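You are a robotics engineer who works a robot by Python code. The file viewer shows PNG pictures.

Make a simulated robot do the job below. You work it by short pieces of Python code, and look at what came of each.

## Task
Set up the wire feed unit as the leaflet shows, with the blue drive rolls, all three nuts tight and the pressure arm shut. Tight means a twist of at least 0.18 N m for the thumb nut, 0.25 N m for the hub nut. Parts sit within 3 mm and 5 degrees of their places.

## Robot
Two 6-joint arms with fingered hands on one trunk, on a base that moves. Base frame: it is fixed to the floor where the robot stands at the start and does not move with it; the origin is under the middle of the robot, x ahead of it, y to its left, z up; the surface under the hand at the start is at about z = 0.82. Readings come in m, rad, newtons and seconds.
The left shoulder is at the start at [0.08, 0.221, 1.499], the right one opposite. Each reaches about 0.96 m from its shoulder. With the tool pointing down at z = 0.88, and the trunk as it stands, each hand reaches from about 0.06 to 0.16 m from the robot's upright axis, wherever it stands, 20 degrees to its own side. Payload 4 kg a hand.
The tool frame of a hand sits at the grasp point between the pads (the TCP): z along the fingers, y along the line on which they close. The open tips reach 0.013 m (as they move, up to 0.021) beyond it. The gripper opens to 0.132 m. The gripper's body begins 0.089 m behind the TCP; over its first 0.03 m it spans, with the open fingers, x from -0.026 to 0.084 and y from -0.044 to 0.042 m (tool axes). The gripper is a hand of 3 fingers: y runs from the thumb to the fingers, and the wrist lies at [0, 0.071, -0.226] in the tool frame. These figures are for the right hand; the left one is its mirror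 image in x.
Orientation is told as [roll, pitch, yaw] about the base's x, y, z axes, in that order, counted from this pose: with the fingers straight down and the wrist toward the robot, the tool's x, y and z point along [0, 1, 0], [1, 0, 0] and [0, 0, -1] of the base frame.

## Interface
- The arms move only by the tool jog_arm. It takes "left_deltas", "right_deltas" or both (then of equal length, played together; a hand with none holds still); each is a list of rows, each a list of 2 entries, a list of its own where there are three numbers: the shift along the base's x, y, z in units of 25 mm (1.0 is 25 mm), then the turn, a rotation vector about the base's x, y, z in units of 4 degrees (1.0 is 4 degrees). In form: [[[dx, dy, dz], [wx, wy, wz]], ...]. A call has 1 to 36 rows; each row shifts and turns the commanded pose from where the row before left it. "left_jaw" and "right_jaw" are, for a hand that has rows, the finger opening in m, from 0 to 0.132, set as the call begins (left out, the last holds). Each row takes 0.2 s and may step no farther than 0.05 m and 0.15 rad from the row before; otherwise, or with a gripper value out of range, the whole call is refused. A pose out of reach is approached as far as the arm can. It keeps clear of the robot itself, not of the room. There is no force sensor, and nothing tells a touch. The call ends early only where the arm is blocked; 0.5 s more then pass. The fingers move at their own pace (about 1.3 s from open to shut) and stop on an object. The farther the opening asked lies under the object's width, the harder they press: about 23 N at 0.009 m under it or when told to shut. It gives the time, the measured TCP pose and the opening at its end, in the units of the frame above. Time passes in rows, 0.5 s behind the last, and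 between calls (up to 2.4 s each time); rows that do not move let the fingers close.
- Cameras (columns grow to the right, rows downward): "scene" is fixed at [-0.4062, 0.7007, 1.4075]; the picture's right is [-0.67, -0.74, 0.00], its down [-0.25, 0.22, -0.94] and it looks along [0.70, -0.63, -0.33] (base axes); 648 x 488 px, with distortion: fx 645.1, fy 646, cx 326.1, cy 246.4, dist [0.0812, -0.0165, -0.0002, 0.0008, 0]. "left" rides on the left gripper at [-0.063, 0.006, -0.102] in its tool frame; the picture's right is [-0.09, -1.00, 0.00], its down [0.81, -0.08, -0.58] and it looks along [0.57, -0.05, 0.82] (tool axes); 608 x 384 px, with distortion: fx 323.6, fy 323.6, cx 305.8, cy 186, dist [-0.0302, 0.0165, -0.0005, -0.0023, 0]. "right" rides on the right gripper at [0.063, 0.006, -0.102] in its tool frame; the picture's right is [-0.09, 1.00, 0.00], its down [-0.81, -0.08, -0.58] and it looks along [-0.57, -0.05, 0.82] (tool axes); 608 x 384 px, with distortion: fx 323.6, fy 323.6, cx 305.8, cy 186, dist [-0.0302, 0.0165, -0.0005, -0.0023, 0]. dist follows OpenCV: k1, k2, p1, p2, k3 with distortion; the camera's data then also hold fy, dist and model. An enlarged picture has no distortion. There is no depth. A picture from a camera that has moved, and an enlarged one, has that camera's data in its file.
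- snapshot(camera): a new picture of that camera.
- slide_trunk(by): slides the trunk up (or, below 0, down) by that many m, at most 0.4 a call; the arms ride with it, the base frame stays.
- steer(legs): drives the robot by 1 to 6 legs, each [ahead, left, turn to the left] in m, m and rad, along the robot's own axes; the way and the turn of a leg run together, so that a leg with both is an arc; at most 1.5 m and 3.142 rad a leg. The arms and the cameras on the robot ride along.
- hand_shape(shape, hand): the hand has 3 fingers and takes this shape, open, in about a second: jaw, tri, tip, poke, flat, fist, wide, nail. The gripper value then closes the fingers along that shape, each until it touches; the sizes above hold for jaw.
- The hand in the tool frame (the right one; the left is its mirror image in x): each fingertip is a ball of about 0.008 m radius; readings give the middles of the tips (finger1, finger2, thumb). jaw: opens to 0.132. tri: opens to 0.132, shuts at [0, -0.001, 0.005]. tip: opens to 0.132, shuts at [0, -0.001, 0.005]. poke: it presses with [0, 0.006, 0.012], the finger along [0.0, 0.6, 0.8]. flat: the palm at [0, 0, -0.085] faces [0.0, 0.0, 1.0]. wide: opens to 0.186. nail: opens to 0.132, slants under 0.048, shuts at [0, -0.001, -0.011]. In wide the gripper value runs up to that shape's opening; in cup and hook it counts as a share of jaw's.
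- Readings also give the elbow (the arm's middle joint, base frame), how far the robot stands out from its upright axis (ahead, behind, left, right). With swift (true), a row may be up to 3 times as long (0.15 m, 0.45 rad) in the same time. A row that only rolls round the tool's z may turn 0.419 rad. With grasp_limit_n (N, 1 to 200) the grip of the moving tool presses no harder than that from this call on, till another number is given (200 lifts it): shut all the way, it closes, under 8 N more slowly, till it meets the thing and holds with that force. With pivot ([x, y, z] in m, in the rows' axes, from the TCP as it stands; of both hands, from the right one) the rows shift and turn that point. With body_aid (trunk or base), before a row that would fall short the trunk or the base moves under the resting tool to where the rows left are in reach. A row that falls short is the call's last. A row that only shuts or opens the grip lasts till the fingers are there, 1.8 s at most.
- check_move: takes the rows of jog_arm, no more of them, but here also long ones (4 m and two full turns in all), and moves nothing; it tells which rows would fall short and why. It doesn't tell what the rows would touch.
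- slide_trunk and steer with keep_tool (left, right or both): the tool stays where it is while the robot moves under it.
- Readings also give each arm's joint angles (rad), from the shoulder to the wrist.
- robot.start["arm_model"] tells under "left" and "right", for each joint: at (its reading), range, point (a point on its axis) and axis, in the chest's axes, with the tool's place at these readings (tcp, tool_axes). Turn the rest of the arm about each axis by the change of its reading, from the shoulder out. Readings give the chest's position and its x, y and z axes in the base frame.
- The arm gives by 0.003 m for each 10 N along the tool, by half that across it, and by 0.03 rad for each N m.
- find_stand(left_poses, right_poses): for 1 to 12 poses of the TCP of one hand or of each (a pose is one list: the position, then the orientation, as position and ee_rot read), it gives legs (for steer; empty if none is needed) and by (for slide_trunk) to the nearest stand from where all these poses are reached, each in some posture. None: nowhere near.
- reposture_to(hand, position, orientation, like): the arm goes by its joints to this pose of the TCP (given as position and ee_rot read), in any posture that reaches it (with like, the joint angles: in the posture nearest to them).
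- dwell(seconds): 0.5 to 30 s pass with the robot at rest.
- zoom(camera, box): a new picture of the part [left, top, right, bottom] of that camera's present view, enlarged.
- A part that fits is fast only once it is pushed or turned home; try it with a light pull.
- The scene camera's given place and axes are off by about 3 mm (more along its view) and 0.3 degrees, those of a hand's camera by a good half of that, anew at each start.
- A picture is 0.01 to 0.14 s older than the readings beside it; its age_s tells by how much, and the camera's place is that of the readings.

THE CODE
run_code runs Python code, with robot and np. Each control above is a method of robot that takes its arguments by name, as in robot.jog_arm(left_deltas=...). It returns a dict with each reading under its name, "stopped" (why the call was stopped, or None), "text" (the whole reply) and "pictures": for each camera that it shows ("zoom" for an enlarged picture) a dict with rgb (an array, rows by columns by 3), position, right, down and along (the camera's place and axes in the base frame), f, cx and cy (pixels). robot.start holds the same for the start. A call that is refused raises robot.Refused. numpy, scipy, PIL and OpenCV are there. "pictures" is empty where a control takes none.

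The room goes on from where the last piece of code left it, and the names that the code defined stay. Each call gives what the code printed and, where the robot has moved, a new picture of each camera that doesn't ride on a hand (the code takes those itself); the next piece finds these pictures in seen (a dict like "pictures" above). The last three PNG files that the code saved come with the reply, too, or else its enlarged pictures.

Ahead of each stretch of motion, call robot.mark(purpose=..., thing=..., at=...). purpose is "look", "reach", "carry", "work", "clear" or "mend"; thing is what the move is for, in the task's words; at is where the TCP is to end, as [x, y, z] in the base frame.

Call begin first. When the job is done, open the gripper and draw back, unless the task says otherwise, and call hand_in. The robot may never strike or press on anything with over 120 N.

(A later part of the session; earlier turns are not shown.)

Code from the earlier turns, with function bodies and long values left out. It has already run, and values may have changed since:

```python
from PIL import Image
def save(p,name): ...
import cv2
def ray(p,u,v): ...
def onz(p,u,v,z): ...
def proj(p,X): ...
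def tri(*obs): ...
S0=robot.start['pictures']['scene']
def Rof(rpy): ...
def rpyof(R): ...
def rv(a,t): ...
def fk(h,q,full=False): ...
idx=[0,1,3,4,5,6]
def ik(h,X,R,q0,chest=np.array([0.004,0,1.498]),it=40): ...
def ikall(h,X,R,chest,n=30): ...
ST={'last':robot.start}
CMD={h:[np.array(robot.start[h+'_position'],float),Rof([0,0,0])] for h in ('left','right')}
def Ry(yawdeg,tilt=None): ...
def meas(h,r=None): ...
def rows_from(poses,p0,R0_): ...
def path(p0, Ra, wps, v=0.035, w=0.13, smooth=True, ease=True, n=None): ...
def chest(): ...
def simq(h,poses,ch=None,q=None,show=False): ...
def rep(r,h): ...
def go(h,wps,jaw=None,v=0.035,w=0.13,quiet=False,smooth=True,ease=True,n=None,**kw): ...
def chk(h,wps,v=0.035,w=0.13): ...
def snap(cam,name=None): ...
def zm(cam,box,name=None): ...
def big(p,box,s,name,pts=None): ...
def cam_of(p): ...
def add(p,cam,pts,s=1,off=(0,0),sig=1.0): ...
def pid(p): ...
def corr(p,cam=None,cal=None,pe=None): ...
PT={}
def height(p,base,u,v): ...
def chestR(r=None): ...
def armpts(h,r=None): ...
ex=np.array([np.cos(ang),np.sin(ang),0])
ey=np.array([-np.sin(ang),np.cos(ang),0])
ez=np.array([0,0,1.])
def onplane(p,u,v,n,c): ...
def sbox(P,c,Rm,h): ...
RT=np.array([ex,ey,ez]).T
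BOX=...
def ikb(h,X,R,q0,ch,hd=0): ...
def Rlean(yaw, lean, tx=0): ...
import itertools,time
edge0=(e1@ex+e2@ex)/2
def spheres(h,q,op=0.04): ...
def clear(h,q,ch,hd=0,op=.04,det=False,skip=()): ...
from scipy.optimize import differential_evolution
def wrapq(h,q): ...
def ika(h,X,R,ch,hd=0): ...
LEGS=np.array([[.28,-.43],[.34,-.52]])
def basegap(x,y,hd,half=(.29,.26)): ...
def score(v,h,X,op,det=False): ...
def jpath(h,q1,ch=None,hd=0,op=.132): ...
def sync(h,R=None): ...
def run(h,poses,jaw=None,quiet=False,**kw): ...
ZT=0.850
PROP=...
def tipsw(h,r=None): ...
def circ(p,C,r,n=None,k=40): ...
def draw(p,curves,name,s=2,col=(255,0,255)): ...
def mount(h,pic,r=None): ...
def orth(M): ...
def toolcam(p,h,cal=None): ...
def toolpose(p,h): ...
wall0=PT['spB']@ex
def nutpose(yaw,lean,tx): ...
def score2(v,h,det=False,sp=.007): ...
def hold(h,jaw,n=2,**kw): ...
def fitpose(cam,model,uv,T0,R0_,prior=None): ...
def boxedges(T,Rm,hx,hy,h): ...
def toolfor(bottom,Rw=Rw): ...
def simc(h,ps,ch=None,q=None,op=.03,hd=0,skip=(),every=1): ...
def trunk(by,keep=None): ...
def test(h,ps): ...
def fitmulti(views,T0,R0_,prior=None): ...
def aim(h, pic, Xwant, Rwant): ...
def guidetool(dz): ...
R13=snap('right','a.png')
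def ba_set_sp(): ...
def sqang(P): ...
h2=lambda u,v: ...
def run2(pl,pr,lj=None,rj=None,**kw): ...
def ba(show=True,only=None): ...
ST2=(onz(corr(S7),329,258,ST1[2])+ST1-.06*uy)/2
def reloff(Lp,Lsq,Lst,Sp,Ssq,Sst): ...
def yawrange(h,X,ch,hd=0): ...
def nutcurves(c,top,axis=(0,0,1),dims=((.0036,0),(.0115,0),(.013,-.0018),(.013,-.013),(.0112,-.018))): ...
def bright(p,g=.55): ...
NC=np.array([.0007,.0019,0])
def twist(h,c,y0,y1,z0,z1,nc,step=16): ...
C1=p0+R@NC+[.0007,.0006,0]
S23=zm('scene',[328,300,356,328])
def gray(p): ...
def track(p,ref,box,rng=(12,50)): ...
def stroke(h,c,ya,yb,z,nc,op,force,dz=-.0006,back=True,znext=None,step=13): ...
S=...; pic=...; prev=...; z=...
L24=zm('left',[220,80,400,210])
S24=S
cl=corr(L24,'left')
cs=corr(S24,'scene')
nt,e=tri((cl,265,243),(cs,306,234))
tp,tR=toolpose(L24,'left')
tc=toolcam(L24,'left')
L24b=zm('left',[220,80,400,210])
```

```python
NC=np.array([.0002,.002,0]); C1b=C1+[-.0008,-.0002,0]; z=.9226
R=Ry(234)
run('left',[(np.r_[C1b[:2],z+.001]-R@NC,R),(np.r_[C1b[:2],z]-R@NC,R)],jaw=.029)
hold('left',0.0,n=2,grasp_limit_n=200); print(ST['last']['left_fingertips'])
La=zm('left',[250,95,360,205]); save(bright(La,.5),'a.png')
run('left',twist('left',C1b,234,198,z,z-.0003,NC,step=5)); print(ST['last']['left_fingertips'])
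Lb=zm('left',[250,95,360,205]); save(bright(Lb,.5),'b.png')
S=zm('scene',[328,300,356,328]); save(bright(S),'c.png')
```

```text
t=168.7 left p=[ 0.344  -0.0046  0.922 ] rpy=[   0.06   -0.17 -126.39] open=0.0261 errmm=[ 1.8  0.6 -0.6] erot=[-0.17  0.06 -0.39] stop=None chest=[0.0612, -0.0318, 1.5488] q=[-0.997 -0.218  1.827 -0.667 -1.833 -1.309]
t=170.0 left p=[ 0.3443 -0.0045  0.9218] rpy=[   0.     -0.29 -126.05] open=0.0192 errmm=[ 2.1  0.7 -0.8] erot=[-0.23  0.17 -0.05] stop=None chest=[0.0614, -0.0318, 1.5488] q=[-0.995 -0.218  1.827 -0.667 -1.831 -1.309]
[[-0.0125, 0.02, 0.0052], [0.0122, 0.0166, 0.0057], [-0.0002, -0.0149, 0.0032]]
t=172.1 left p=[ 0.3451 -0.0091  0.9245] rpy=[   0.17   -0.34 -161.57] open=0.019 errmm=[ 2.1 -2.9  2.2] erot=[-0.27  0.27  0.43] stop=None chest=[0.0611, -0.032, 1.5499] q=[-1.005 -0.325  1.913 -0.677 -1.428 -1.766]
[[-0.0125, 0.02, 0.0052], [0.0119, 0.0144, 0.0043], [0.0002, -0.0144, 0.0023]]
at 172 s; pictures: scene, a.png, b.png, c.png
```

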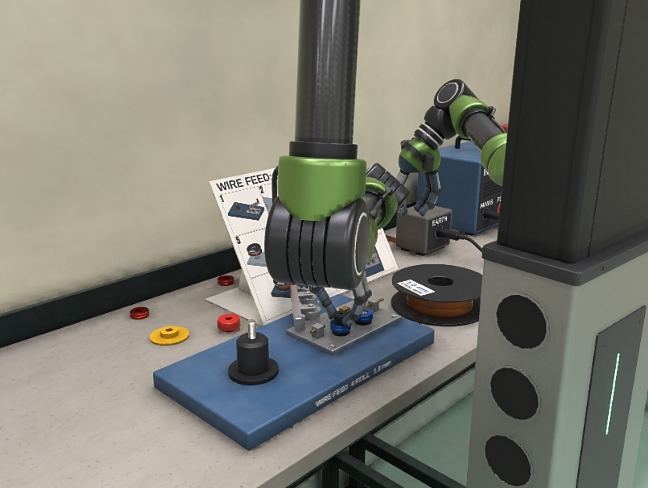

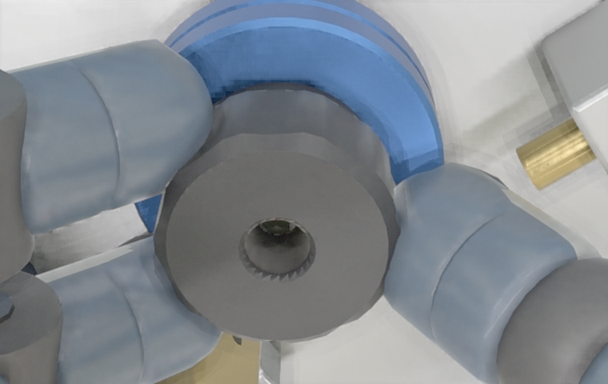

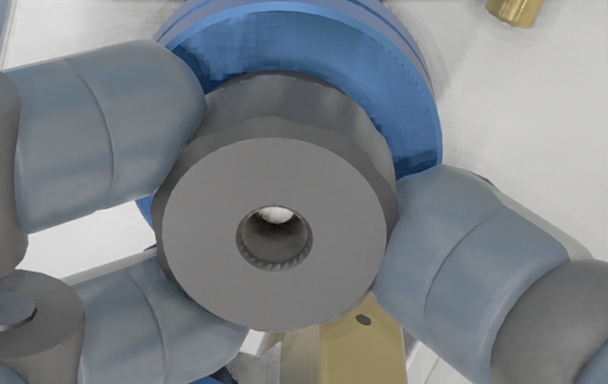

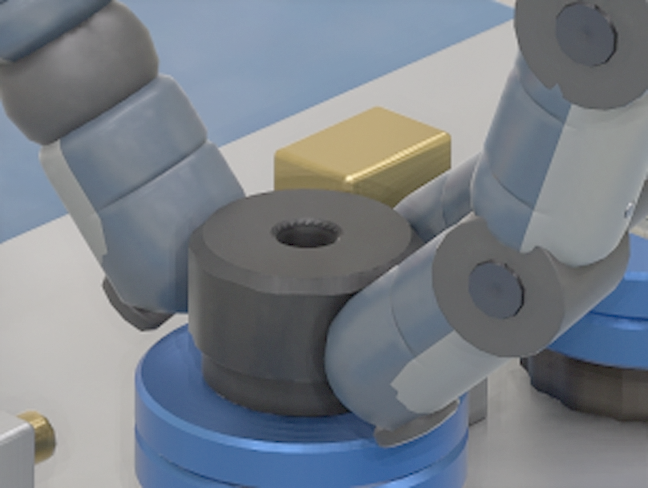

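```python
S25=S
def crop(p,box,s=3,g=.45):
    l,t,r_,b=box; return cv2.resize(bright(p,g)['rgb'][t:b,l:r_],None,fx=s,fy=s,interpolation=cv2.INTER_CUBIC)
Image.fromarray(np.vstack([crop(S24,(170,180,440,330)),crop(S25,(170,180,440,330))])).save('a.png')
print(track(S25,S23,(255,175,360,232)))
```

```text
(np.int64(0), 31.5, 0.99)
at 172 s; pictures: a.png
```

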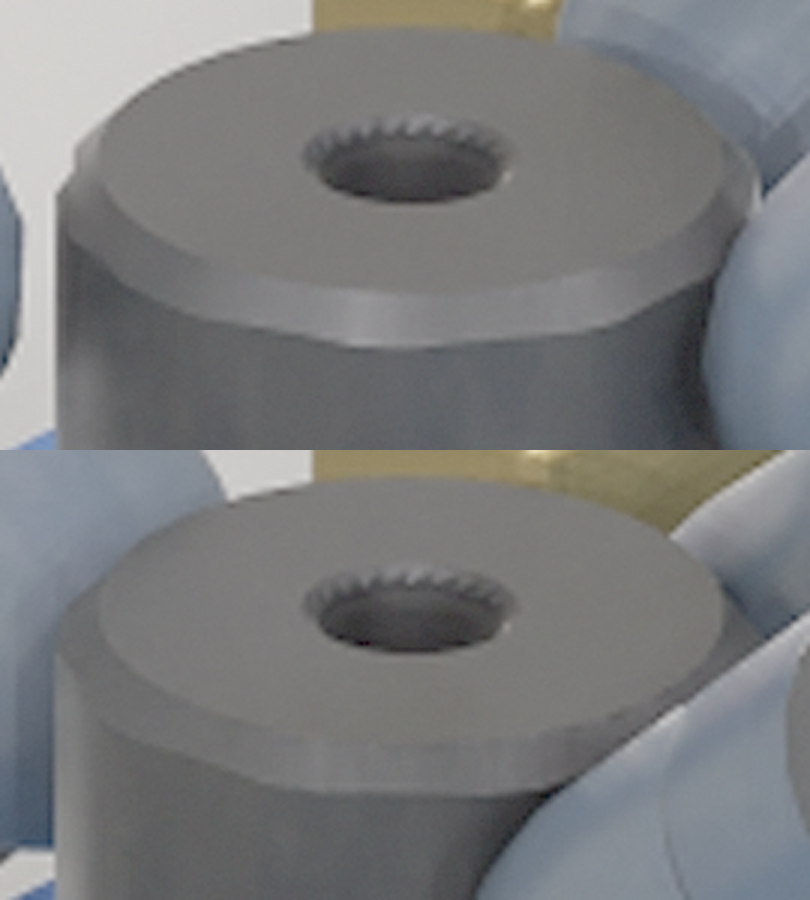

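```python
robot.mark(purpose='clear',thing='thumb nut',at=[.40,.20,1.08])
hold('left',.032,n=2)
p0,R=CMD['left']
pl=path(p0,R,[(p0+[0,0,.05],R),([.42,.08,1.02],Ry(205)),([.50,.20,1.08],Ry(205))],v=.04)
simc('left',pl,every=3,skip=('unit',))
run('left',pl)
Zr=zm('scene',[390,60,520,200]); c=corr(Zr,'scene')
x,P,A=armpts('right'); p,R=meas('right'); W=p+R@[0,.071,-.226]; print(W-P[5],p-x)
P=[a+(W-P[5]) for a in P]; f=(P[4]-P[5])/np.linalg.norm(P[4]-P[5])
cur=[circ(c,P[5]+f*s,r,f) for s,r in((.04,.04),(.06,.036),(.09,.027),(.13,.027))]+[circ(c,P[5]+A[5]*s,.036,A[5]) for s in(-.045,.045)]
draw(Zr,cur,'a.png')
S26=zm('scene',[325,295,380,340],'b.png')
c=corr(R13,'right'); print('column',[onplane(c,u,v,np.array([1.,0,0]),.02).round(3) for u,v in[(213,302),(353,304),(182,383),(366,383)]])
```

```text
t=173.5 left p=[ 0.3462 -0.0056  0.9229] rpy=[   0.17   -0.23 -162.03] open=0.0324 errmm=[3.2 0.6 0.6] erot=[-0.23  0.16 -0.03] stop=None chest=[0.0624, -0.0309, 1.5485] q=[-1.004 -0.33   1.916 -0.679 -1.422 -1.773]
[ 0.343 -0.006  0.942] [-1.01 -0.33  1.97 -0.67 -1.47 -1.81] m 0.54 e 0.0 [(0.0832, 'hub', 'cam'), (0.0984, 'handle', 'knuckle')]
[0.395 0.052 1.004] [-0.71 -0.34  2.15 -0.61 -1.48 -2.08] m 0.41 e 0.0 [(0.0854, 'hub', 'tip'), (0.1054, 'handle', 'f2')]
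[0.455 0.132 1.046] [-0.34 -0.27  2.23 -0.47 -1.43 -2.43] m 0.34 e 0.0 [(0.067, 'hub', 'tip'), (0.1473, 'handle', 'tip')]
[0.5  0.2  1.08] [-0.07 -0.15  2.23 -0.32 -1.45 -2.7 ] m 0.3 e 0.0 [(0.1255, 'hub', 'tip'), (0.1889, 'leaf', 'tip')]
t=176.1 left p=[0.5026 0.2002 1.0829] rpy=[  -0.      0.06 -154.99] open=0.0321 errmm=[2.6 0.2 2.9] erot=[ 0.02 -0.05  0.01] stop=None chest=[0.0626, -0.0305, 1.5485] q=[-0.065 -0.15   2.236 -0.318 -1.456 -2.705]
[ 0.0031 -0.0007  0.0009] [ 0.0031 -0.0003  0.0006]
column [array([0.02 , 0.086, 0.67 ]), array([ 0.02 , -0.147,  0.648]), array([0.02 , 0.082, 0.815]), array([ 0.02 , -0.147,  0.796])]
at 176 s; pictures: scene, a.png, b.png
```

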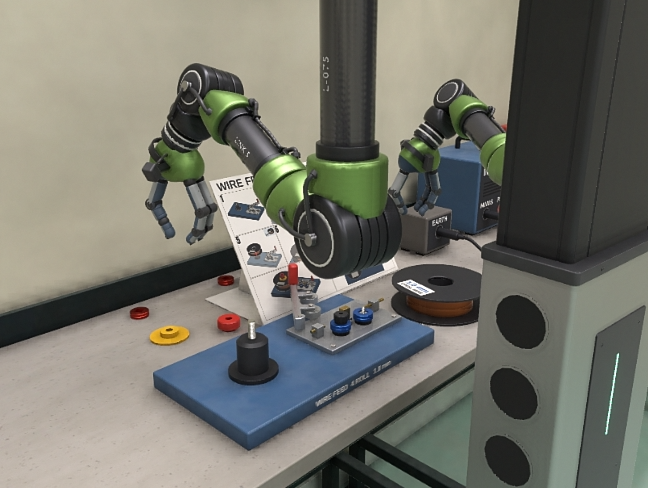

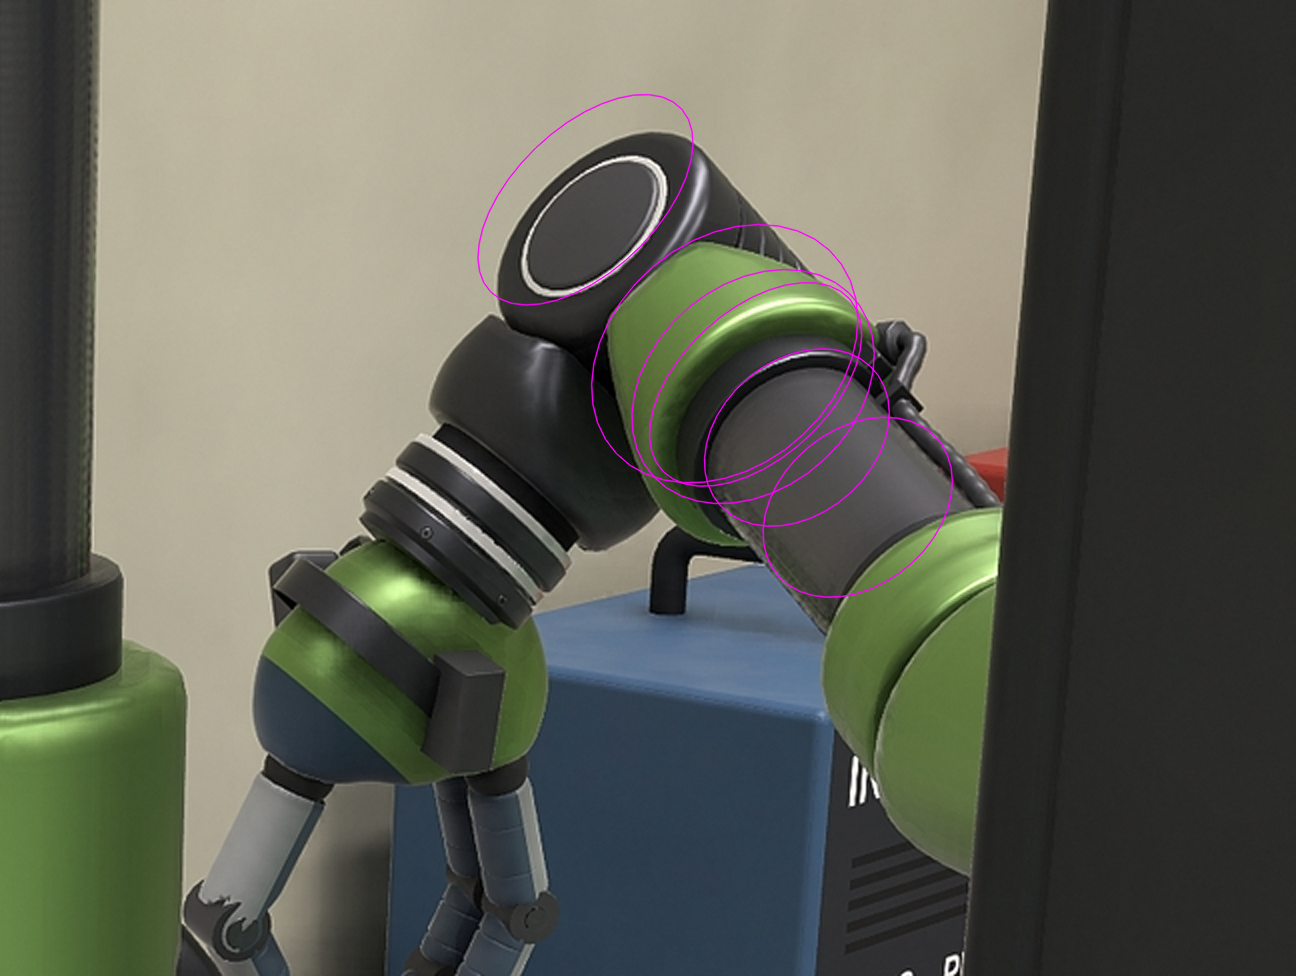

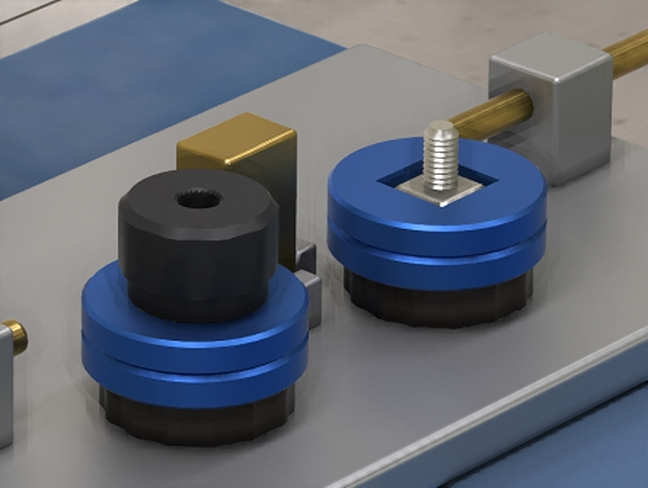

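```python
th=np.linspace(0,2*np.pi,16,endpoint=False)
def ring(C,n,r):
    n=n/np.linalg.norm(n); a=np.cross(n,[.01,.02,1.]);a/=np.linalg.norm(a);b=np.cross(n,a); return C+r*(np.outer(np.cos(th),a)+np.outer(np.sin(th),b))
def cloud(h,q,op):
    x,R,P,A=fk(h,q,True); f=(P[4]-P[5])/np.linalg.norm(P[4]-P[5]); g=(P[6]-P[5])/np.linalg.norm(P[6]-P[5]); pts=[];nm=[];rad=[]
    def put(p,n,r=0): p=np.atleast_2d(p); pts.append(p); nm.extend([n]*len(p)); rad.extend([r]*len(p))
    for s in(.03,.045,.06,.07): put(ring(P[5]+f*s,f,.035),'collar',.006)
    for s in(.08,.09,.1,.11,.12,.135,.15): put(P[5]+f*s,'tube',.033 if s<.085 else .030)
    for s in(.2,.23,.27): put(P[5]+f*s,'fore',.044)
    for s in(-.036,0,.036): put(ring(P[5]+A[5]*s,A[5],.03),'wrist',.006)
    for s in(.03,.055): put(ring(P[5]+g*s,g,.033),'link6',.007)
    put(P[5]+g*.085,'flange',.035)
    for c,r,n in spheres(h,q,op):
        if n in('palm','cam','tip','f2','knuckle','f1','elbow','upper'): put(c,n,r)
    return np.vstack(pts),np.array(rad),nm
BOX['wall']=(ex*(wall0+.123)+ez*1.5,RT,np.array([.1,3,2]))
bl=PT['bl']; br=PT['brr']; tl=PT['tl']; e_=(bl-br)/np.linalg.norm(bl-br); up=(tl-bl)-e_*((tl-bl)@e_); Lh=np.linalg.norm(up); up/=Lh; nl=np.cross(e_,up)
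print(bl,br,tl,Lh,np.linalg.norm(bl-br), onplane(corr(S0,'scene'),353,152,e_,br@e_), br+up*Lh)
BOX['leaf']=((bl+br)/2+up*Lh/2,np.array([nl,e_,up]).T,np.array([.003,.211,Lh/2+.001]))
def clear2(h,q,ch,hd=0,op=.04,skip=('unit','spool','hub','handle','inv','invh','earth','table')):
    P,r,nm=cloud(h,q,op); P=P@rv([0,0,1],hd).T+ch; out=[]
    for n,b in BOX.items():
        if n in skip: continue
        d=sbox(P,*b)-r; i=d.argmin(); out.append((round(float(d[i]),4),n,nm[i]))
    d=np.linalg.norm(P[:,None]-PROP[None],axis=2).min(1)-r-.002; i=d.argmin(); out.append((round(float(d[i]),4),'prop',nm[i]))
    out.sort(); return out
def basegap(x,y,hd,half=(.30,.30)):
    C=rv([0,0,1],hd)[:2,:2]; q=np.abs((LEGS-[x,y])@C)-half
    g=(np.linalg.norm(np.maximum(q,0),axis=1)+np.minimum(q.max(1),0)).min()-.03
    col=np.array([[-.035,.12],[-.035,-.12],[-.18,.12],[-.18,-.12]])@C.T+[x,y]
    return min(g,edge0-(col@ex[:2]).max()-.015)
N2=PT['nut2'].copy(); print(N2)
def nutpose(yaw,lean,tx):
    R=Rlean(yaw,lean,tx); T=np.array([[.012,.0185,.0047],[-.012,.0185,.0047],[0,-.019,.0047]])@R.T
    z=ZT+.0105-T[:,2].min(); m=R@[0,.0018,.0047]
    return np.array([N2[0]-m[0],N2[1]-m[1],z]),R,np.ptp(T[:,2])
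def score3(v,h,det=False,sp=.004):
    x,y,hd,cz,yaw,lean,tx=v; ch=np.array([x,y,cz]); X,R,spread=nutpose(yaw,lean,tx)
    q,over=ika(h,X,R,ch,hd); qq,m=wrapq(h,q); cl=clear2(h,q,ch,hd,.03); bg=basegap(x,y,hd)
    if det: return cl,qq[idx].round(2),round(m,2),round(bg,3),round(spread,4),X
    return -min(cl[0][0],.03)+over*2+max(0,.1-m)*.1+max(0,.38-q[3])*.1+max(0,.015-bg)+.003*(np.hypot(x-.06,y+.03)+.3*abs(hd))+max(0,spread-sp)*5
t0=time.time()
for h,yr,yw in (('right',(-.12,.3),(30,130)),('right',(-.15,.3),(270,340))):
    s=differential_evolution(score3,[(-.05,.22),yr,(0,1.3),(1.5,1.586),yw,(-12,12),(-10,10)],args=(h,),popsize=12,maxiter=70,seed=3,polish=False,tol=0)
    print(h,s.x.round(3),round(s.fun,4),score3(s.x,h,True),time.time()-t0)
```

```text
[0.5152 0.0352 0.8531] [ 0.5414 -0.3823  0.8545] [0.6624 0.0449 1.1154] 0.30096902693725053 0.41840963291362293 [ 0.6885 -0.3722  1.1144] [ 0.6885 -0.3722  1.1169]
[ 0.7725 -0.2577  0.8676]
right [ 0.074  0.074  0.818  1.579 88.846 -3.222 -3.773] -0.0098 ([(0.0111, 'leaf', 'tube'), (0.0111, 'wall', 'wrist'), (0.0119, 'splash', 'knuckle'), (0.0231, 'prop', 'cam')], array([ 1.17,  0.65,  0.38, -0.75, -1.  , -1.51]), np.float64(0.34), np.float64(0.027), np.float64(0.0031), array([ 0.7727, -0.2598,  0.8664])) 37.100730419158936
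right [  0.135   0.034   0.275   1.569 305.139  -6.531  -3.772] -0.0004 ([(0.0009, 'splash', 'knuckle'), (0.0014, 'wall', 'cam'), (0.0017, 'leaf', 'tube'), (0.0453, 'prop', 'palm')], array([ 0.57,  0.66,  0.38,  0.44, -1.53,  0.49]), np.float64(0.35), np.float64(0.035), np.float64(0.0038), array([ 0.7709, -0.2563,  0.8664])) 77.02004623413086
at 176 s; pictures: none, as the robot has not moved
```

```python
from scipy.optimize import minimize
def plan_descent(ch,hd,zs=(.875,.89,.91,.935,.96,.985,1.01,1.035,1.06,1.09,1.12,1.15),show=True,n2=None):
    def f0(v):
        return score3([ch[0],ch[1],hd,ch[2],*v],'right')
    s=minimize(f0,[88,-3,-3.7],method='Nelder-Mead',options=dict(xatol=.05,fatol=1e-5,initial_simplex=[[88,-3,-3.7],[95,-3,-3.7],[88,-1,-3.7],[88,-3,-2]]))
    X0,R0g,_=nutpose(*s.x)
    if show: print(s.x,score3([ch[0],ch[1],hd,ch[2],*s.x],'right',True))
    out=[(X0,R0g)]; prev=np.r_[0,0,s.x]; sc=np.array([.001,.001,1,1,1])
    for z in zs:
        def ev(v):
            X=np.r_[X0[:2]+v[:2]*.001,z]; R=Rlean(*v[2:]); q,over=ika('right',X,R,ch,hd); return X,R,q,over,clear2('right',q,ch,hd,.034)
        def f(v):
            X,R,q,over,cl=ev(v); d=v-prev
            return -min(cl[0][0],.02)+over*2+max(0,abs(q[5])-1.93)*.1+1e-5*(d[0]**2+d[1]**2*.5+d[2]**2*.5+d[3]**2*2+d[4]**2*2)*(4 if z<.9 else 1)+(1e-4*(v[0]**2+v[1]**2) if z<.88 else 0)
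        r=minimize(f,prev,method='Powell',options=dict(xtol=.05,ftol=1e-3,maxiter=4)); prev=r.x; X,R,q,over,cl=ev(r.x); out.append((X,R))
        if show: print(z,r.x.round(1),q[idx].round(2),cl[:3])
    return out
DESC=plan_descent(np.array([.074,.074,1.579]),.818)
```

```text
[88.2868 -2.9051 -5.1788] ([(0.0117, 'leaf', 'tube'), (0.012, 'splash', 'knuckle'), (0.0127, 'wall', 'link6'), (0.021, 'prop', 'cam')], array([ 1.18,  0.65,  0.38, -0.72, -0.99, -1.53]), np.float64(0.34), np.float64(0.027), np.float64(0.004), array([ 0.7727, -0.2599,  0.8669]))
0.875 [ 0.2 -0.4 88.3 -2.9 -5.2] [ 1.18  0.6   0.5  -0.69 -1.05 -1.58] [(0.011, 'leaf', 'tube'), (0.011, 'wall', 'wrist'), (0.0145, 'splash', 'knuckle')]
0.89 [-1.5 -1.9 90.9 -3.  -5.4] [ 1.18  0.53  0.68 -0.65 -1.1  -1.7 ] [(0.0122, 'leaf', 'tube'), (0.0122, 'wall', 'wrist'), (0.0196, 'splash', 'f2')]
0.91 [-2.1 -4.8 93.8 -2.  -6.9] [ 1.2   0.47  0.84 -0.58 -1.14 -1.84] [(0.0166, 'leaf', 'collar'), (0.0166, 'wall', 'wrist'), (0.0185, 'prop', 'cam')]
0.935 [-6.3 -4.8 94.8 -2.  -6.9] [ 1.21  0.43  1.   -0.56 -1.22 -1.92] [(0.02, 'wall', 'wrist'), (0.0206, 'prop', 'cam'), (0.0273, 'leaf', 'collar')]
0.96 [ -6.5  -4.8 102.   -2.6  -6.9] [ 1.21  0.4   1.12 -0.52 -1.24 -2.09] [(0.02, 'leaf', 'cam'), (0.0219, 'wall', 'wrist'), (0.0275, 'prop', 'cam')]
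0.985 [ -5.8  -4.8 127.   -3.1  -6.9] [ 1.23  0.34  1.27 -0.34 -1.15 -2.58] [(0.02, 'leaf', 'cam'), (0.0219, 'wall', 'palm'), (0.0529, 'prop', 'cam')]
1.01 [ -3.2  -4.8 127.9  -3.1  -6.9] [ 1.22  0.35  1.34 -0.33 -1.21 -2.62] [(0.019, 'leaf', 'cam'), (0.019, 'wall', 'palm'), (0.0683, 'prop', 'tip')]
1.035 [ -4.3  -4.8 127.9  -3.1  -6.9] [ 1.23  0.35  1.41 -0.32 -1.28 -2.65] [(0.0201, 'wall', 'palm'), (0.0293, 'leaf', 'cam'), (0.0735, 'prop', 'tip')]
1.06 [ -4.3  -4.8 127.9  -3.1  -6.9] [ 1.23  0.35  1.47 -0.31 -1.34 -2.67] [(0.02, 'wall', 'palm'), (0.0364, 'leaf', 'knuckle'), (0.0794, 'prop', 'tip')]
1.09 [ -4.3  -4.8 127.9  -3.1  -6.9] [ 1.23  0.37  1.54 -0.31 -1.42 -2.69] [(0.02, 'wall', 'palm'), (0.0423, 'leaf', 'knuckle'), (0.0868, 'prop', 'tip')]
1.12 [ -4.3  -4.8 127.9  -3.1  -6.9] [ 1.23  0.39  1.6  -0.31 -1.49 -2.72] [(0.02, 'wall', 'palm'), (0.047, 'leaf', 'f2'), (0.0993, 'prop', 'tip')]
1.15 [ -4.3  -4.8 127.9  -3.1  -6.9] [ 1.23  0.42  1.65 -0.3  -1.57 -2.74] [(0.02, 'wall', 'palm'), (0.0585, 'leaf', 'tip'), (0.1177, 'prop', 'tip')]
at 176 s; pictures: none, as the robot has not moved
```

```python
print(ST['last']['trunk travel left (down, up)'],ST['last']['robot x, y, heading'],chest())
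chT=np.array([.070,.074,1.577]); hdT=.818
Xtop=np.array([.735,-.255,1.17]); Rtop=Rlean(118,-3,-6)
qT,o=ika('right',Xtop,Rtop,chT,hdT); qT,m=wrapq('right',qT); print(qT,m)
qT,o=ika('right',Xtop,Rtop,chT,hdT); qT=(qT+np.pi)%(2*np.pi)-np.pi; print(qT)
ch0=chest()+[0,0,.028]
jpath('right',qT,ch=ch0,op=.03)
qLn=np.array(ST['last']['left_joint angles'])
for t in np.linspace(0,1,7):
    ch=ch0+(chT-ch0)*t; print(round(t,2),(rv([0,0,1],hdT*t)@fk('right',qT)[0]+ch).round(3),clear('right',qT,ch,hdT*t,op=.03,det=True)[:2],(rv([0,0,1],hdT*t)@fk('left',qLn)[0]+ch).round(3),clear('left',qLn,ch,hdT*t,op=.03,det=True)[:1],round(basegap(ch[0],ch[1],hdT*t),3))
```

```text
[-0.801, 0.039] [0.0601, -0.0279, -0.001] [ 0.0626 -0.0305  1.5485]
[ 1.2164  0.3748  0.      1.7834 -0.3982 -1.6947 -2.6242] 0.31239288838582757
[ 1.2164  0.3748  0.      1.7834 -0.3982 -1.6947 -2.6242]
0.0 [ 0.468 -0.339  1.057] [(0.1369, 'spool', 'tip'), (0.1417, 'prop', 'tip')]
0.12 [ 0.515 -0.425  1.075] [(0.1195, 'leaf', 'tip'), (0.1477, 'prop', 'f2')]
0.25 [ 0.546 -0.497  1.105] [(0.1432, 'leaf', 'f2'), (0.1812, 'earth', 'tip')]
0.38 [ 0.559 -0.552  1.134] [(0.184, 'earth', 'tip'), (0.1936, 'leaf', 'f2')]
0.5 [ 0.551 -0.595  1.151] [(0.2015, 'earth', 'tip'), (0.2352, 'inv', 'tip')]
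0.62 [ 0.52  -0.632  1.154] [(0.2123, 'inv', 'tip'), (0.2193, 'earth', 'tip')]
0.75 [ 0.464 -0.668  1.15 ] [(0.2173, 'inv', 'tip'), (0.2514, 'earth', 'tip')]
0.88 [ 0.381 -0.705  1.151] [(0.2583, 'inv', 'tip'), (0.2648, 'spool', 'elbow')]
1.0 [ 0.278 -0.739  1.169] [(0.2767, 'spool', 'elbow'), (0.3331, 'table', 'elbow')]
0.0 [ 0.278 -0.739  1.169] [(0.2767, 'spool', 'elbow'), (0.3331, 'table', 'elbow')] [0.501 0.201 1.112] [(0.1487, 'hub', 'tip')] 0.069
0.17 [ 0.374 -0.686  1.169] [(0.2732, 'spool', 'elbow'), (0.2833, 'inv', 'tip')] [0.466 0.276 1.112] [(0.1456, 'hub', 'tip')] 0.112
0.33 [ 0.463 -0.62   1.169] [(0.2466, 'inv', 'f2'), (0.2621, 'earth', 'tip')] [0.425 0.345 1.112] [(0.1684, 'hub', 'tip')] 0.107
0.5 [ 0.546 -0.543  1.169] [(0.1932, 'leaf', 'f2'), (0.2322, 'earth', 'tip')] [0.376 0.409 1.112] [(0.2125, 'unit', 'tip')] 0.087
0.67 [ 0.619 -0.455  1.169] [(0.0926, 'leaf', 'tip'), (0.1653, 'prop', 'tip')] [0.322 0.464 1.112] [(0.2449, 'unit', 'tip')] 0.068
0.83 [ 0.683 -0.358  1.169] [(0.0407, 'leaf', 'tip'), (0.1048, 'prop', 'tip')] [0.263 0.512 1.112] [(0.2804, 'unit', 'tip')] 0.049
1.0 [ 0.734 -0.253  1.169] [(0.0568, 'wall', 'palm'), (0.0572, 'leaf', 'tip')] [0.2   0.552 1.112] [(0.2881, 'table', 'tip')] 0.031
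at 176 s; pictures: none, as the robot has not moved
```

```python
robot.mark(purpose='reach',thing='second thumb nut',at=[.772,-.259,.867])
trunk(.028)
hd0=ST['last']['robot x, y, heading'][2]
x,Rq=fk('right',qT); Xr=chest()+x; 
r=robot.reposture_to(hand='right',position=Xr.tolist(),orientation=rpyof(Rq).tolist(),like=qT.tolist()); ST['last']=r; CMD['right']=[Xr,Rq]; rep(r,'right'); print(r['stands out'])
def steer_to(x,y,hd):
    x0,y0,h0=ST['last']['robot x, y, heading']; th_=hd-h0; d=rv([0,0,1],-h0-th_/2)[:2,:2]@[x-x0,y-y0]
    if abs(th_)>1e-3: d*=(th_/2)/np.sin(th_/2)
    r=robot.steer(legs=[[float(d[0]),float(d[1]),float(th_)]]); ST['last']=r; sync('left');sync('right')
    print(d,th_,r['robot x, y, heading'],r['stopped'],r['chest position']); return r
steer_to(.067,.071,.818); rep(ST['last'],'right'); print(ST['last']['chest axes'])
R14=snap('right','a.png')
```

```text
trunk [0.0611, -0.0305, 1.5777] None
t=182.9 right p=[ 0.2763 -0.7384  1.1691] rpy=[ 2.92 -6.42 71.1 ] open=0.0238 errmm=[-0.2  0.8 -0.7] erot=[ 0.11 -0.12 -0.03] stop=None chest=[0.0611, -0.0316, 1.5771] q=[ 1.223  0.372  1.798 -0.387 -1.703 -2.63 ]
[0.508, 0.29, 0.312, 0.776]
[0.0469 0.0905] 0.819 [0.0707, 0.0728, 0.8] None [0.0717, 0.0712, 1.5775]
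t=185.9 right p=[ 0.7272 -0.2653  1.1697] rpy=[  3.15  -6.19 117.  ] open=0.0238 errmm=[0. 0. 0.] erot=[0. 0. 0.] stop=None chest=[0.0717, 0.0712, 1.5775] q=[ 1.22   0.37   1.799 -0.394 -1.702 -2.63 ]
[[0.6968, 0.7173, -0.0016], [-0.7173, 0.6968, 0.0008], [0.0017, 0.0005, 1.0]]
at 186 s; pictures: scene, a.png
```

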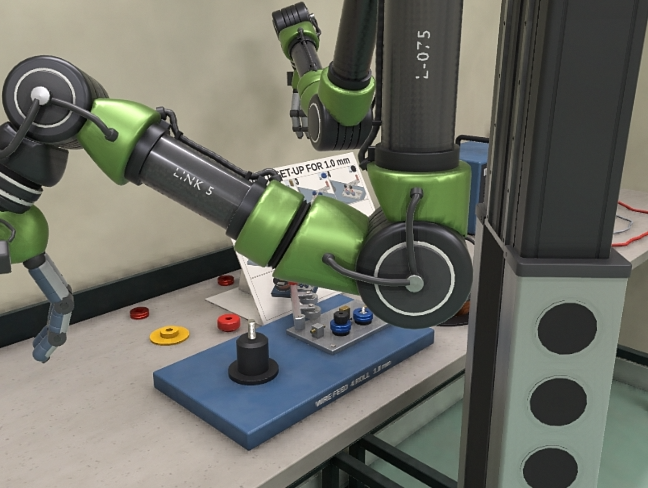

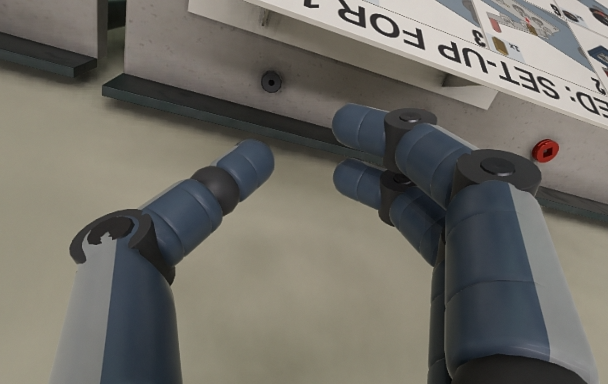

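```python
def hdg():
    a=ST['last']['chest axes'][0]; return float(np.arctan2(a[1],a[0]))
def effchest(h):
    x,_=fk(h,ST['last'][h+'_joint angles']); return meas(h)[0]-rv([0,0,1],hdg())@x
R14a=zm('right',[170,0,400,145]); c=corr(R14a,'right')
tr_=br+up*Lh
draw(R14a,[proj(c,np.linspace(tl,tr_,30)),circ(c,N2,.0036,ez),circ(c,N2-[0,0,.002],.013,ez),proj(c,np.linspace(PT['spT'],PT['spT']+ey*.4,20)),proj(c,np.linspace(PT['spTb'],PT['spTb']+ey*.4,20)),proj(c,PROP[np.abs(PROP[:,0]-(0.7176-(PROP[:,2]-.852)*.0577/.208))<1e-4])],'a.png')
che=effchest('right'); print(che,chest(),hdg())
DESC=plan_descent(che,hdg())
```

```text
[0.0718 0.0739 1.5752] [0.0717 0.0712 1.5775] 0.799894001100766
[87.4565 -2.9876 -5.1202] ([(0.0113, 'leaf', 'tube'), (0.0113, 'splash', 'knuckle'), (0.012, 'wall', 'link6'), (0.0218, 'prop', 'cam')], array([ 1.15,  0.66,  0.38, -0.71, -1.01, -1.52]), np.float64(0.35), np.float64(0.031), np.float64(0.004), array([ 0.7727, -0.2599,  0.8669]))
0.875 [-0.  -0.  87.5 -3.  -5.1] [ 1.15  0.61  0.51 -0.69 -1.07 -1.57] [(0.0102, 'leaf', 'tube'), (0.0102, 'wall', 'wrist'), (0.014, 'splash', 'knuckle')]
0.89 [-1.8 -2.  90.  -3.  -5.7] [ 1.16  0.54  0.68 -0.64 -1.12 -1.69] [(0.0116, 'leaf', 'tube'), (0.0116, 'wall', 'wrist'), (0.0194, 'splash', 'f2')]
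0.91 [-6.  -2.  92.5 -3.  -4.7] [ 1.15  0.47  0.86 -0.63 -1.19 -1.79] [(0.0161, 'wall', 'wrist'), (0.0162, 'leaf', 'collar'), (0.0217, 'prop', 'cam')]
0.935 [-7.2 -2.  97.5 -3.  -4.7] [ 1.16  0.42  1.02 -0.6  -1.22 -1.93] [(0.02, 'wall', 'wrist'), (0.0239, 'prop', 'cam'), (0.0252, 'leaf', 'collar')]
0.96 [ -7.2  -2.  105.1  -3.   -4.7] [ 1.16  0.38  1.15 -0.55 -1.23 -2.11] [(0.02, 'leaf', 'cam'), (0.0254, 'wall', 'wrist'), (0.0288, 'prop', 'cam')]
0.985 [ -2.    0.6 121.7  -4.3  -4.4] [ 1.16  0.35  1.27 -0.45 -1.18 -2.43] [(0.0196, 'leaf', 'cam'), (0.0196, 'wall', 'palm'), (0.0518, 'prop', 'cam')]
1.01 [ -1.1   0.6 122.7  -4.4  -4.4] [ 1.16  0.35  1.34 -0.43 -1.24 -2.49] [(0.0182, 'leaf', 'cam'), (0.0183, 'wall', 'palm'), (0.0693, 'prop', 'cam')]
1.035 [ -2.7  -1.  122.7  -4.4  -4.4] [ 1.16  0.35  1.42 -0.42 -1.3  -2.52] [(0.02, 'wall', 'palm'), (0.0292, 'leaf', 'cam'), (0.0787, 'prop', 'tip')]
1.06 [ -2.8  -1.  122.7  -4.4  -4.4] [ 1.16  0.35  1.48 -0.41 -1.36 -2.55] [(0.0201, 'wall', 'palm'), (0.0414, 'leaf', 'knuckle'), (0.0846, 'prop', 'tip')]
1.09 [ -2.8  -1.  122.7  -4.4  -4.4] [ 1.16  0.37  1.54 -0.41 -1.44 -2.58] [(0.0201, 'wall', 'palm'), (0.0459, 'leaf', 'knuckle'), (0.0917, 'prop', 'tip')]
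1.12 [ -2.8  -1.  122.7  -4.4  -4.4] [ 1.16  0.39  1.6  -0.4  -1.51 -2.61] [(0.02, 'wall', 'palm'), (0.0502, 'leaf', 'f2'), (0.1034, 'prop', 'tip')]
1.15 [ -2.8  -1.  122.7  -4.4  -4.4] [ 1.16  0.42  1.65 -0.4  -1.58 -2.64] [(0.02, 'wall', 'palm'), (0.0609, 'leaf', 'tip'), (0.1211, 'prop', 'tip')]
at 186 s; pictures: a.png
```

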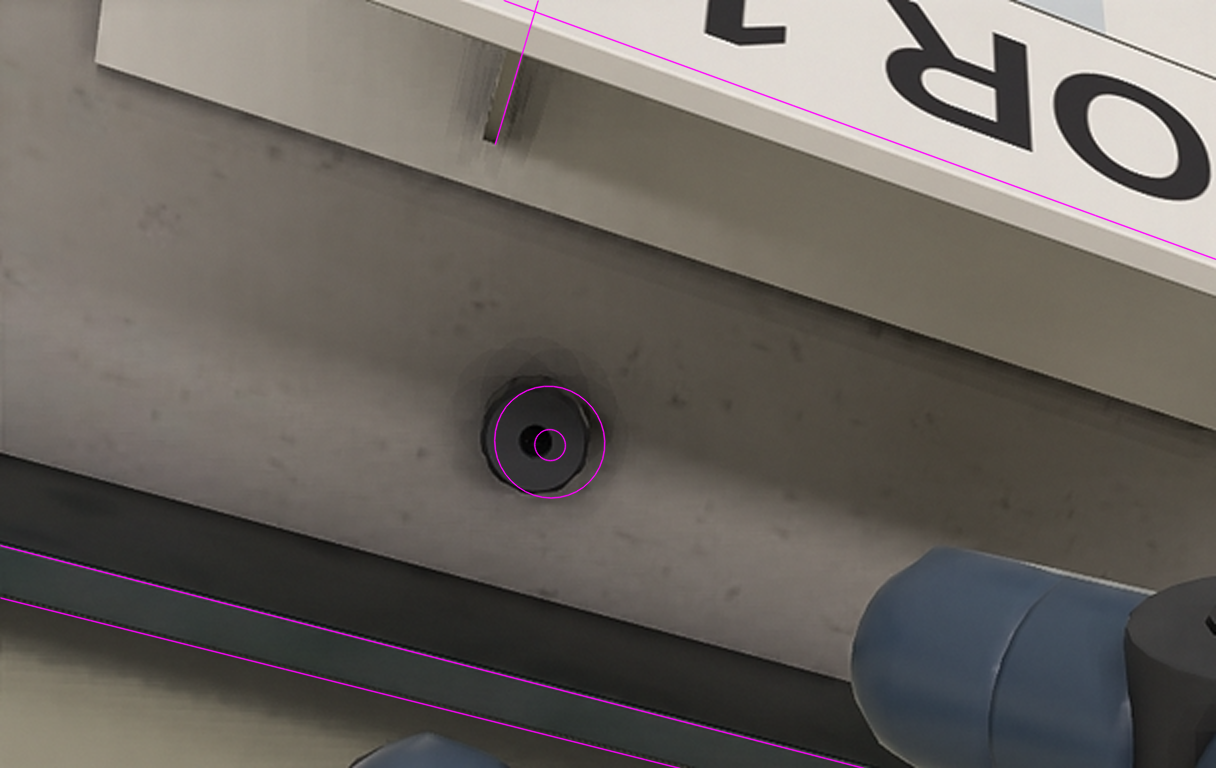

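```python
wp=[DESC[i] for i in (11,8,7,6,5,4)]
ps=path(*CMD['right'],wp,v=.025,smooth=False)
full=ps+path(*ps[-1],[DESC[i] for i in (3,2,1,0)],v=.02,smooth=False); test('right',full)
q=np.array(ST['last']['right_joint angles'])
for P,Q in full:
    q,e,m=ikb('right',P,Q,q,che,hdg()); print(P.round(3),round(q[3],2),clear2('right',q,che,hdg(),.034)[:2])
run('right',ps,jaw=.032)
R15=snap('right','a.png'); R15a=zm('right',[170,20,400,165],'b.png'); print(effchest('right'),clear2('right',np.array(ST['last']['right_joint angles']),effchest('right'),hdg(),.034))
```

```text
18 every row is in reach
[ 0.736 -0.264  1.16 ] 1.76 [(0.0433, 'leaf', 'tip'), (0.056, 'wall', 'palm')]
[ 0.751 -0.263  1.142] 1.69 [(0.0398, 'wall', 'palm'), (0.042, 'leaf', 'tip')]
[ 0.766 -0.261  1.124] 1.62 [(0.0236, 'wall', 'palm'), (0.0495, 'leaf', 'f2')]
[ 0.77  -0.261  1.102] 1.57 [(0.0197, 'wall', 'palm'), (0.0474, 'leaf', 'f2')]
[ 0.77  -0.261  1.078] 1.52 [(0.0197, 'wall', 'palm'), (0.043, 'leaf', 'knuckle')]
[ 0.77  -0.261  1.055] 1.46 [(0.0196, 'wall', 'palm'), (0.0427, 'leaf', 'knuckle')]
[ 0.77  -0.261  1.031] 1.41 [(0.0194, 'wall', 'palm'), (0.0278, 'leaf', 'cam')]
[ 0.771 -0.259  1.008] 1.34 [(0.018, 'wall', 'palm'), (0.0181, 'leaf', 'cam')]
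[ 0.771 -0.259  0.985] 1.27 [(0.0194, 'wall', 'palm'), (0.0195, 'leaf', 'cam')]
[ 0.768 -0.26   0.974] 1.22 [(0.0191, 'leaf', 'cam'), (0.0245, 'wall', 'palm')]
[ 0.766 -0.262  0.964] 1.17 [(0.0194, 'leaf', 'cam'), (0.026, 'wall', 'wrist')]
[ 0.765 -0.262  0.945] 1.08 [(0.0222, 'wall', 'wrist'), (0.0252, 'prop', 'cam')]
[ 0.765 -0.262  0.935] 1.02 [(0.0199, 'wall', 'wrist'), (0.0232, 'prop', 'cam')]
[ 0.766 -0.262  0.926] 0.96 [(0.0184, 'wall', 'wrist'), (0.0211, 'leaf', 'collar')]
[ 0.767 -0.262  0.908] 0.85 [(0.0157, 'wall', 'wrist'), (0.0163, 'leaf', 'tube')]
[ 0.771 -0.262  0.892] 0.7 [(0.0119, 'wall', 'wrist'), (0.0123, 'leaf', 'tube')]
[ 0.773 -0.26   0.875] 0.5 [(0.0103, 'wall', 'wrist'), (0.0107, 'leaf', 'tube')]
[ 0.773 -0.26   0.867] 0.37 [(0.0114, 'splash', 'knuckle'), (0.012, 'leaf', 'tube')]
t=189.1 right p=[ 0.7658 -0.2622  0.9354] rpy=[ 2.81 -4.47 97.63] open=0.0333 errmm=[ 0.3 -0.2  0.4] erot=[-0.21 -0.25  0.11] stop=None chest=[0.0719, 0.0707, 1.5775] q=[ 1.161  0.41   1.033 -0.599 -1.22  -1.936]
[0.0726 0.0736 1.5747] [(0.0211, 'wall', 'wrist'), (0.0228, 'prop', 'cam'), (0.025, 'leaf', 'collar'), (0.0367, 'splash', 'tip')]
at 189 s; pictures: scene, a.png, b.png
```

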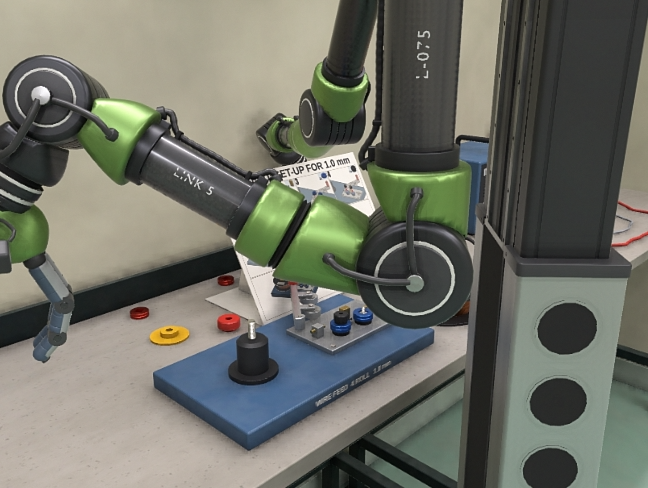

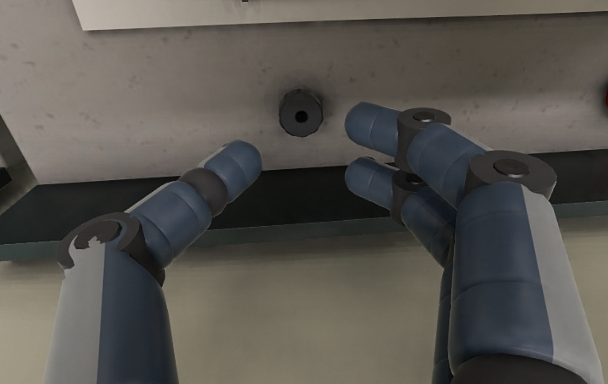

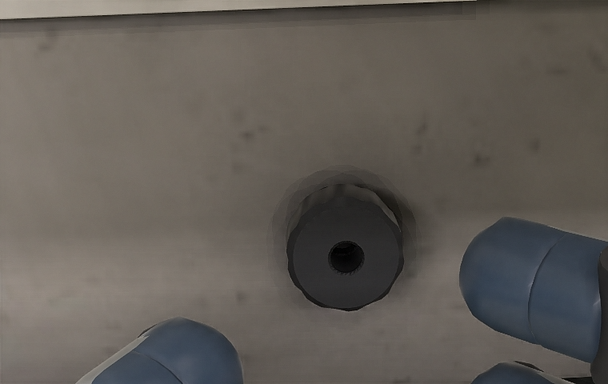

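```python
c=corr(R15a,'right'); n=onz(c,346,257,.8672); tp,tR=toolpose(R15a,'right'); print(n,N2,tp,CMD['right'][0], onz(corr(R14a,'right'),268,220,.8672))
print(onz(corr(R15,'right'),83,30,.8525),PT['footR'],onz(corr(R15,'right'),38,184,ZT),PT['spB'])
d=np.r_[(n-N2)[:2],0]-np.r_[(tp-CMD['right'][0])[:2],0]*.6; print(d)
wp=[(DESC[i][0]+d*(1 if i<3 else .5),DESC[i][1]) for i in (3,2,1,0)]
ps=path(*CMD['right'],wp,v=.013,smooth=False); test('right',ps)
run('right',ps)
R16=zm('right',[200,100,420,239]); save(bright(R16,.7),'a.png'); print(effchest('right'),clear2('right',np.array(ST['last']['right_joint angles']),effchest('right'),hdg(),.034))
zm('scene',[240,70,380,190],'b.png');
```

```text
[ 0.7716 -0.2605  0.8672] [ 0.7725 -0.2577  0.8676] [ 0.7658 -0.2634  0.9355] [ 0.7655 -0.262   0.935 ] [ 0.7728 -0.2609  0.8672]
[ 0.7317 -0.3733  0.8525] [ 0.7328 -0.3705  0.8532] [ 0.826  -0.4317  0.85  ] [ 0.827  -0.4287  0.8504]
[-0.0011 -0.0019  0.    ]
7 every row is in reach
t=191.2 right p=[ 0.7717 -0.2631  0.8669] rpy=[ 2.81 -5.1  87.49] open=0.0334 errmm=[ 0.2 -1.3  0. ] erot=[-0.03 -0.18  0.02] stop=None chest=[0.0708, 0.07, 1.5765] q=[ 1.157  0.651  0.4   -0.714 -1.012 -1.524]
[0.0707 0.0724 1.5748] [(0.0091, 'leaf', 'tube'), (0.0129, 'splash', 'knuckle'), (0.0146, 'wall', 'wrist'), (0.0164, 'prop', 'cam')]
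at 191 s; pictures: scene, a.png, b.png
```

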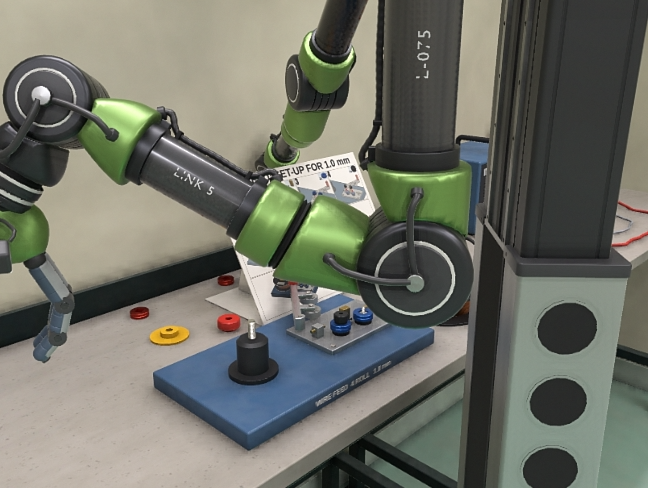

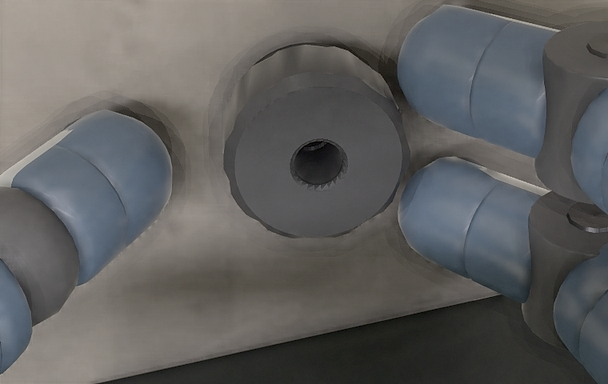

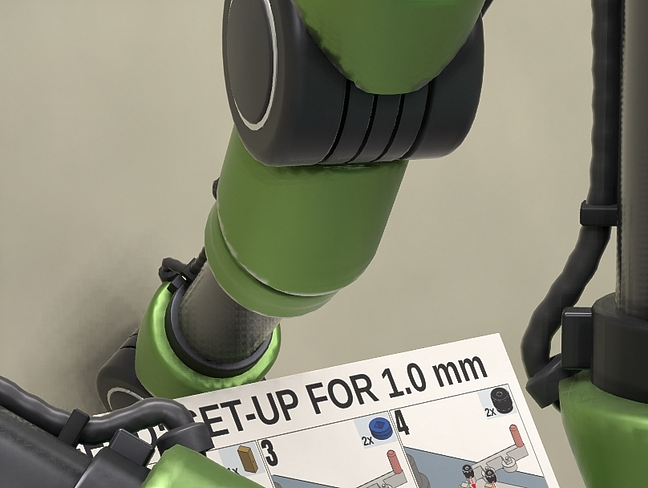

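```python
hold('right',0.0,n=2,grasp_limit_n=14); print(ST['last']['right_fingertips'])
R17=zm('right',[200,100,420,239]); save(bright(R17,.7),'a.png')
robot.mark(purpose='carry',thing='second thumb nut',at=[ST2[0],ST2[1],.93])
wp=[(DESC[i][0]+d*(1 if i<3 else .5),DESC[i][1]) for i in (1,2,3,4)]
run('right',path(*CMD['right'],wp,v=.015,smooth=False)); print(ST['last']['right_fingertips'])
R18=zm('right',[200,100,420,239]); save(bright(R18,.7),'b.png')
```

```text
t=192.8 right p=[ 0.7714 -0.2627  0.8666] rpy=[ 2.81 -5.1  87.49] open=0.0197 errmm=[-0.1 -0.9 -0.3] erot=[-0.03 -0.18  0.02] stop=None chest=[0.0708, 0.07, 1.5765] q=[ 1.157  0.651  0.401 -0.714 -1.012 -1.525]
[[0.0127, 0.016, 0.0051], [-0.0122, 0.0158, 0.0047], [0.0002, -0.0169, 0.0024]]
t=194.6 right p=[ 0.7658 -0.2635  0.9347] rpy=[ 2.98 -4.64 97.4 ] open=0.0196 errmm=[ 0.9 -0.6 -0.3] erot=[-0.07 -0.06 -0.1 ] stop=None chest=[0.0706, 0.0701, 1.5765] q=[ 1.162  0.414  1.025 -0.597 -1.218 -1.936]
[[0.0127, 0.016, 0.0051], [-0.0122, 0.0158, 0.0047], [0.0002, -0.0169, 0.0024]]
at 195 s; pictures: scene, a.png, b.png
```

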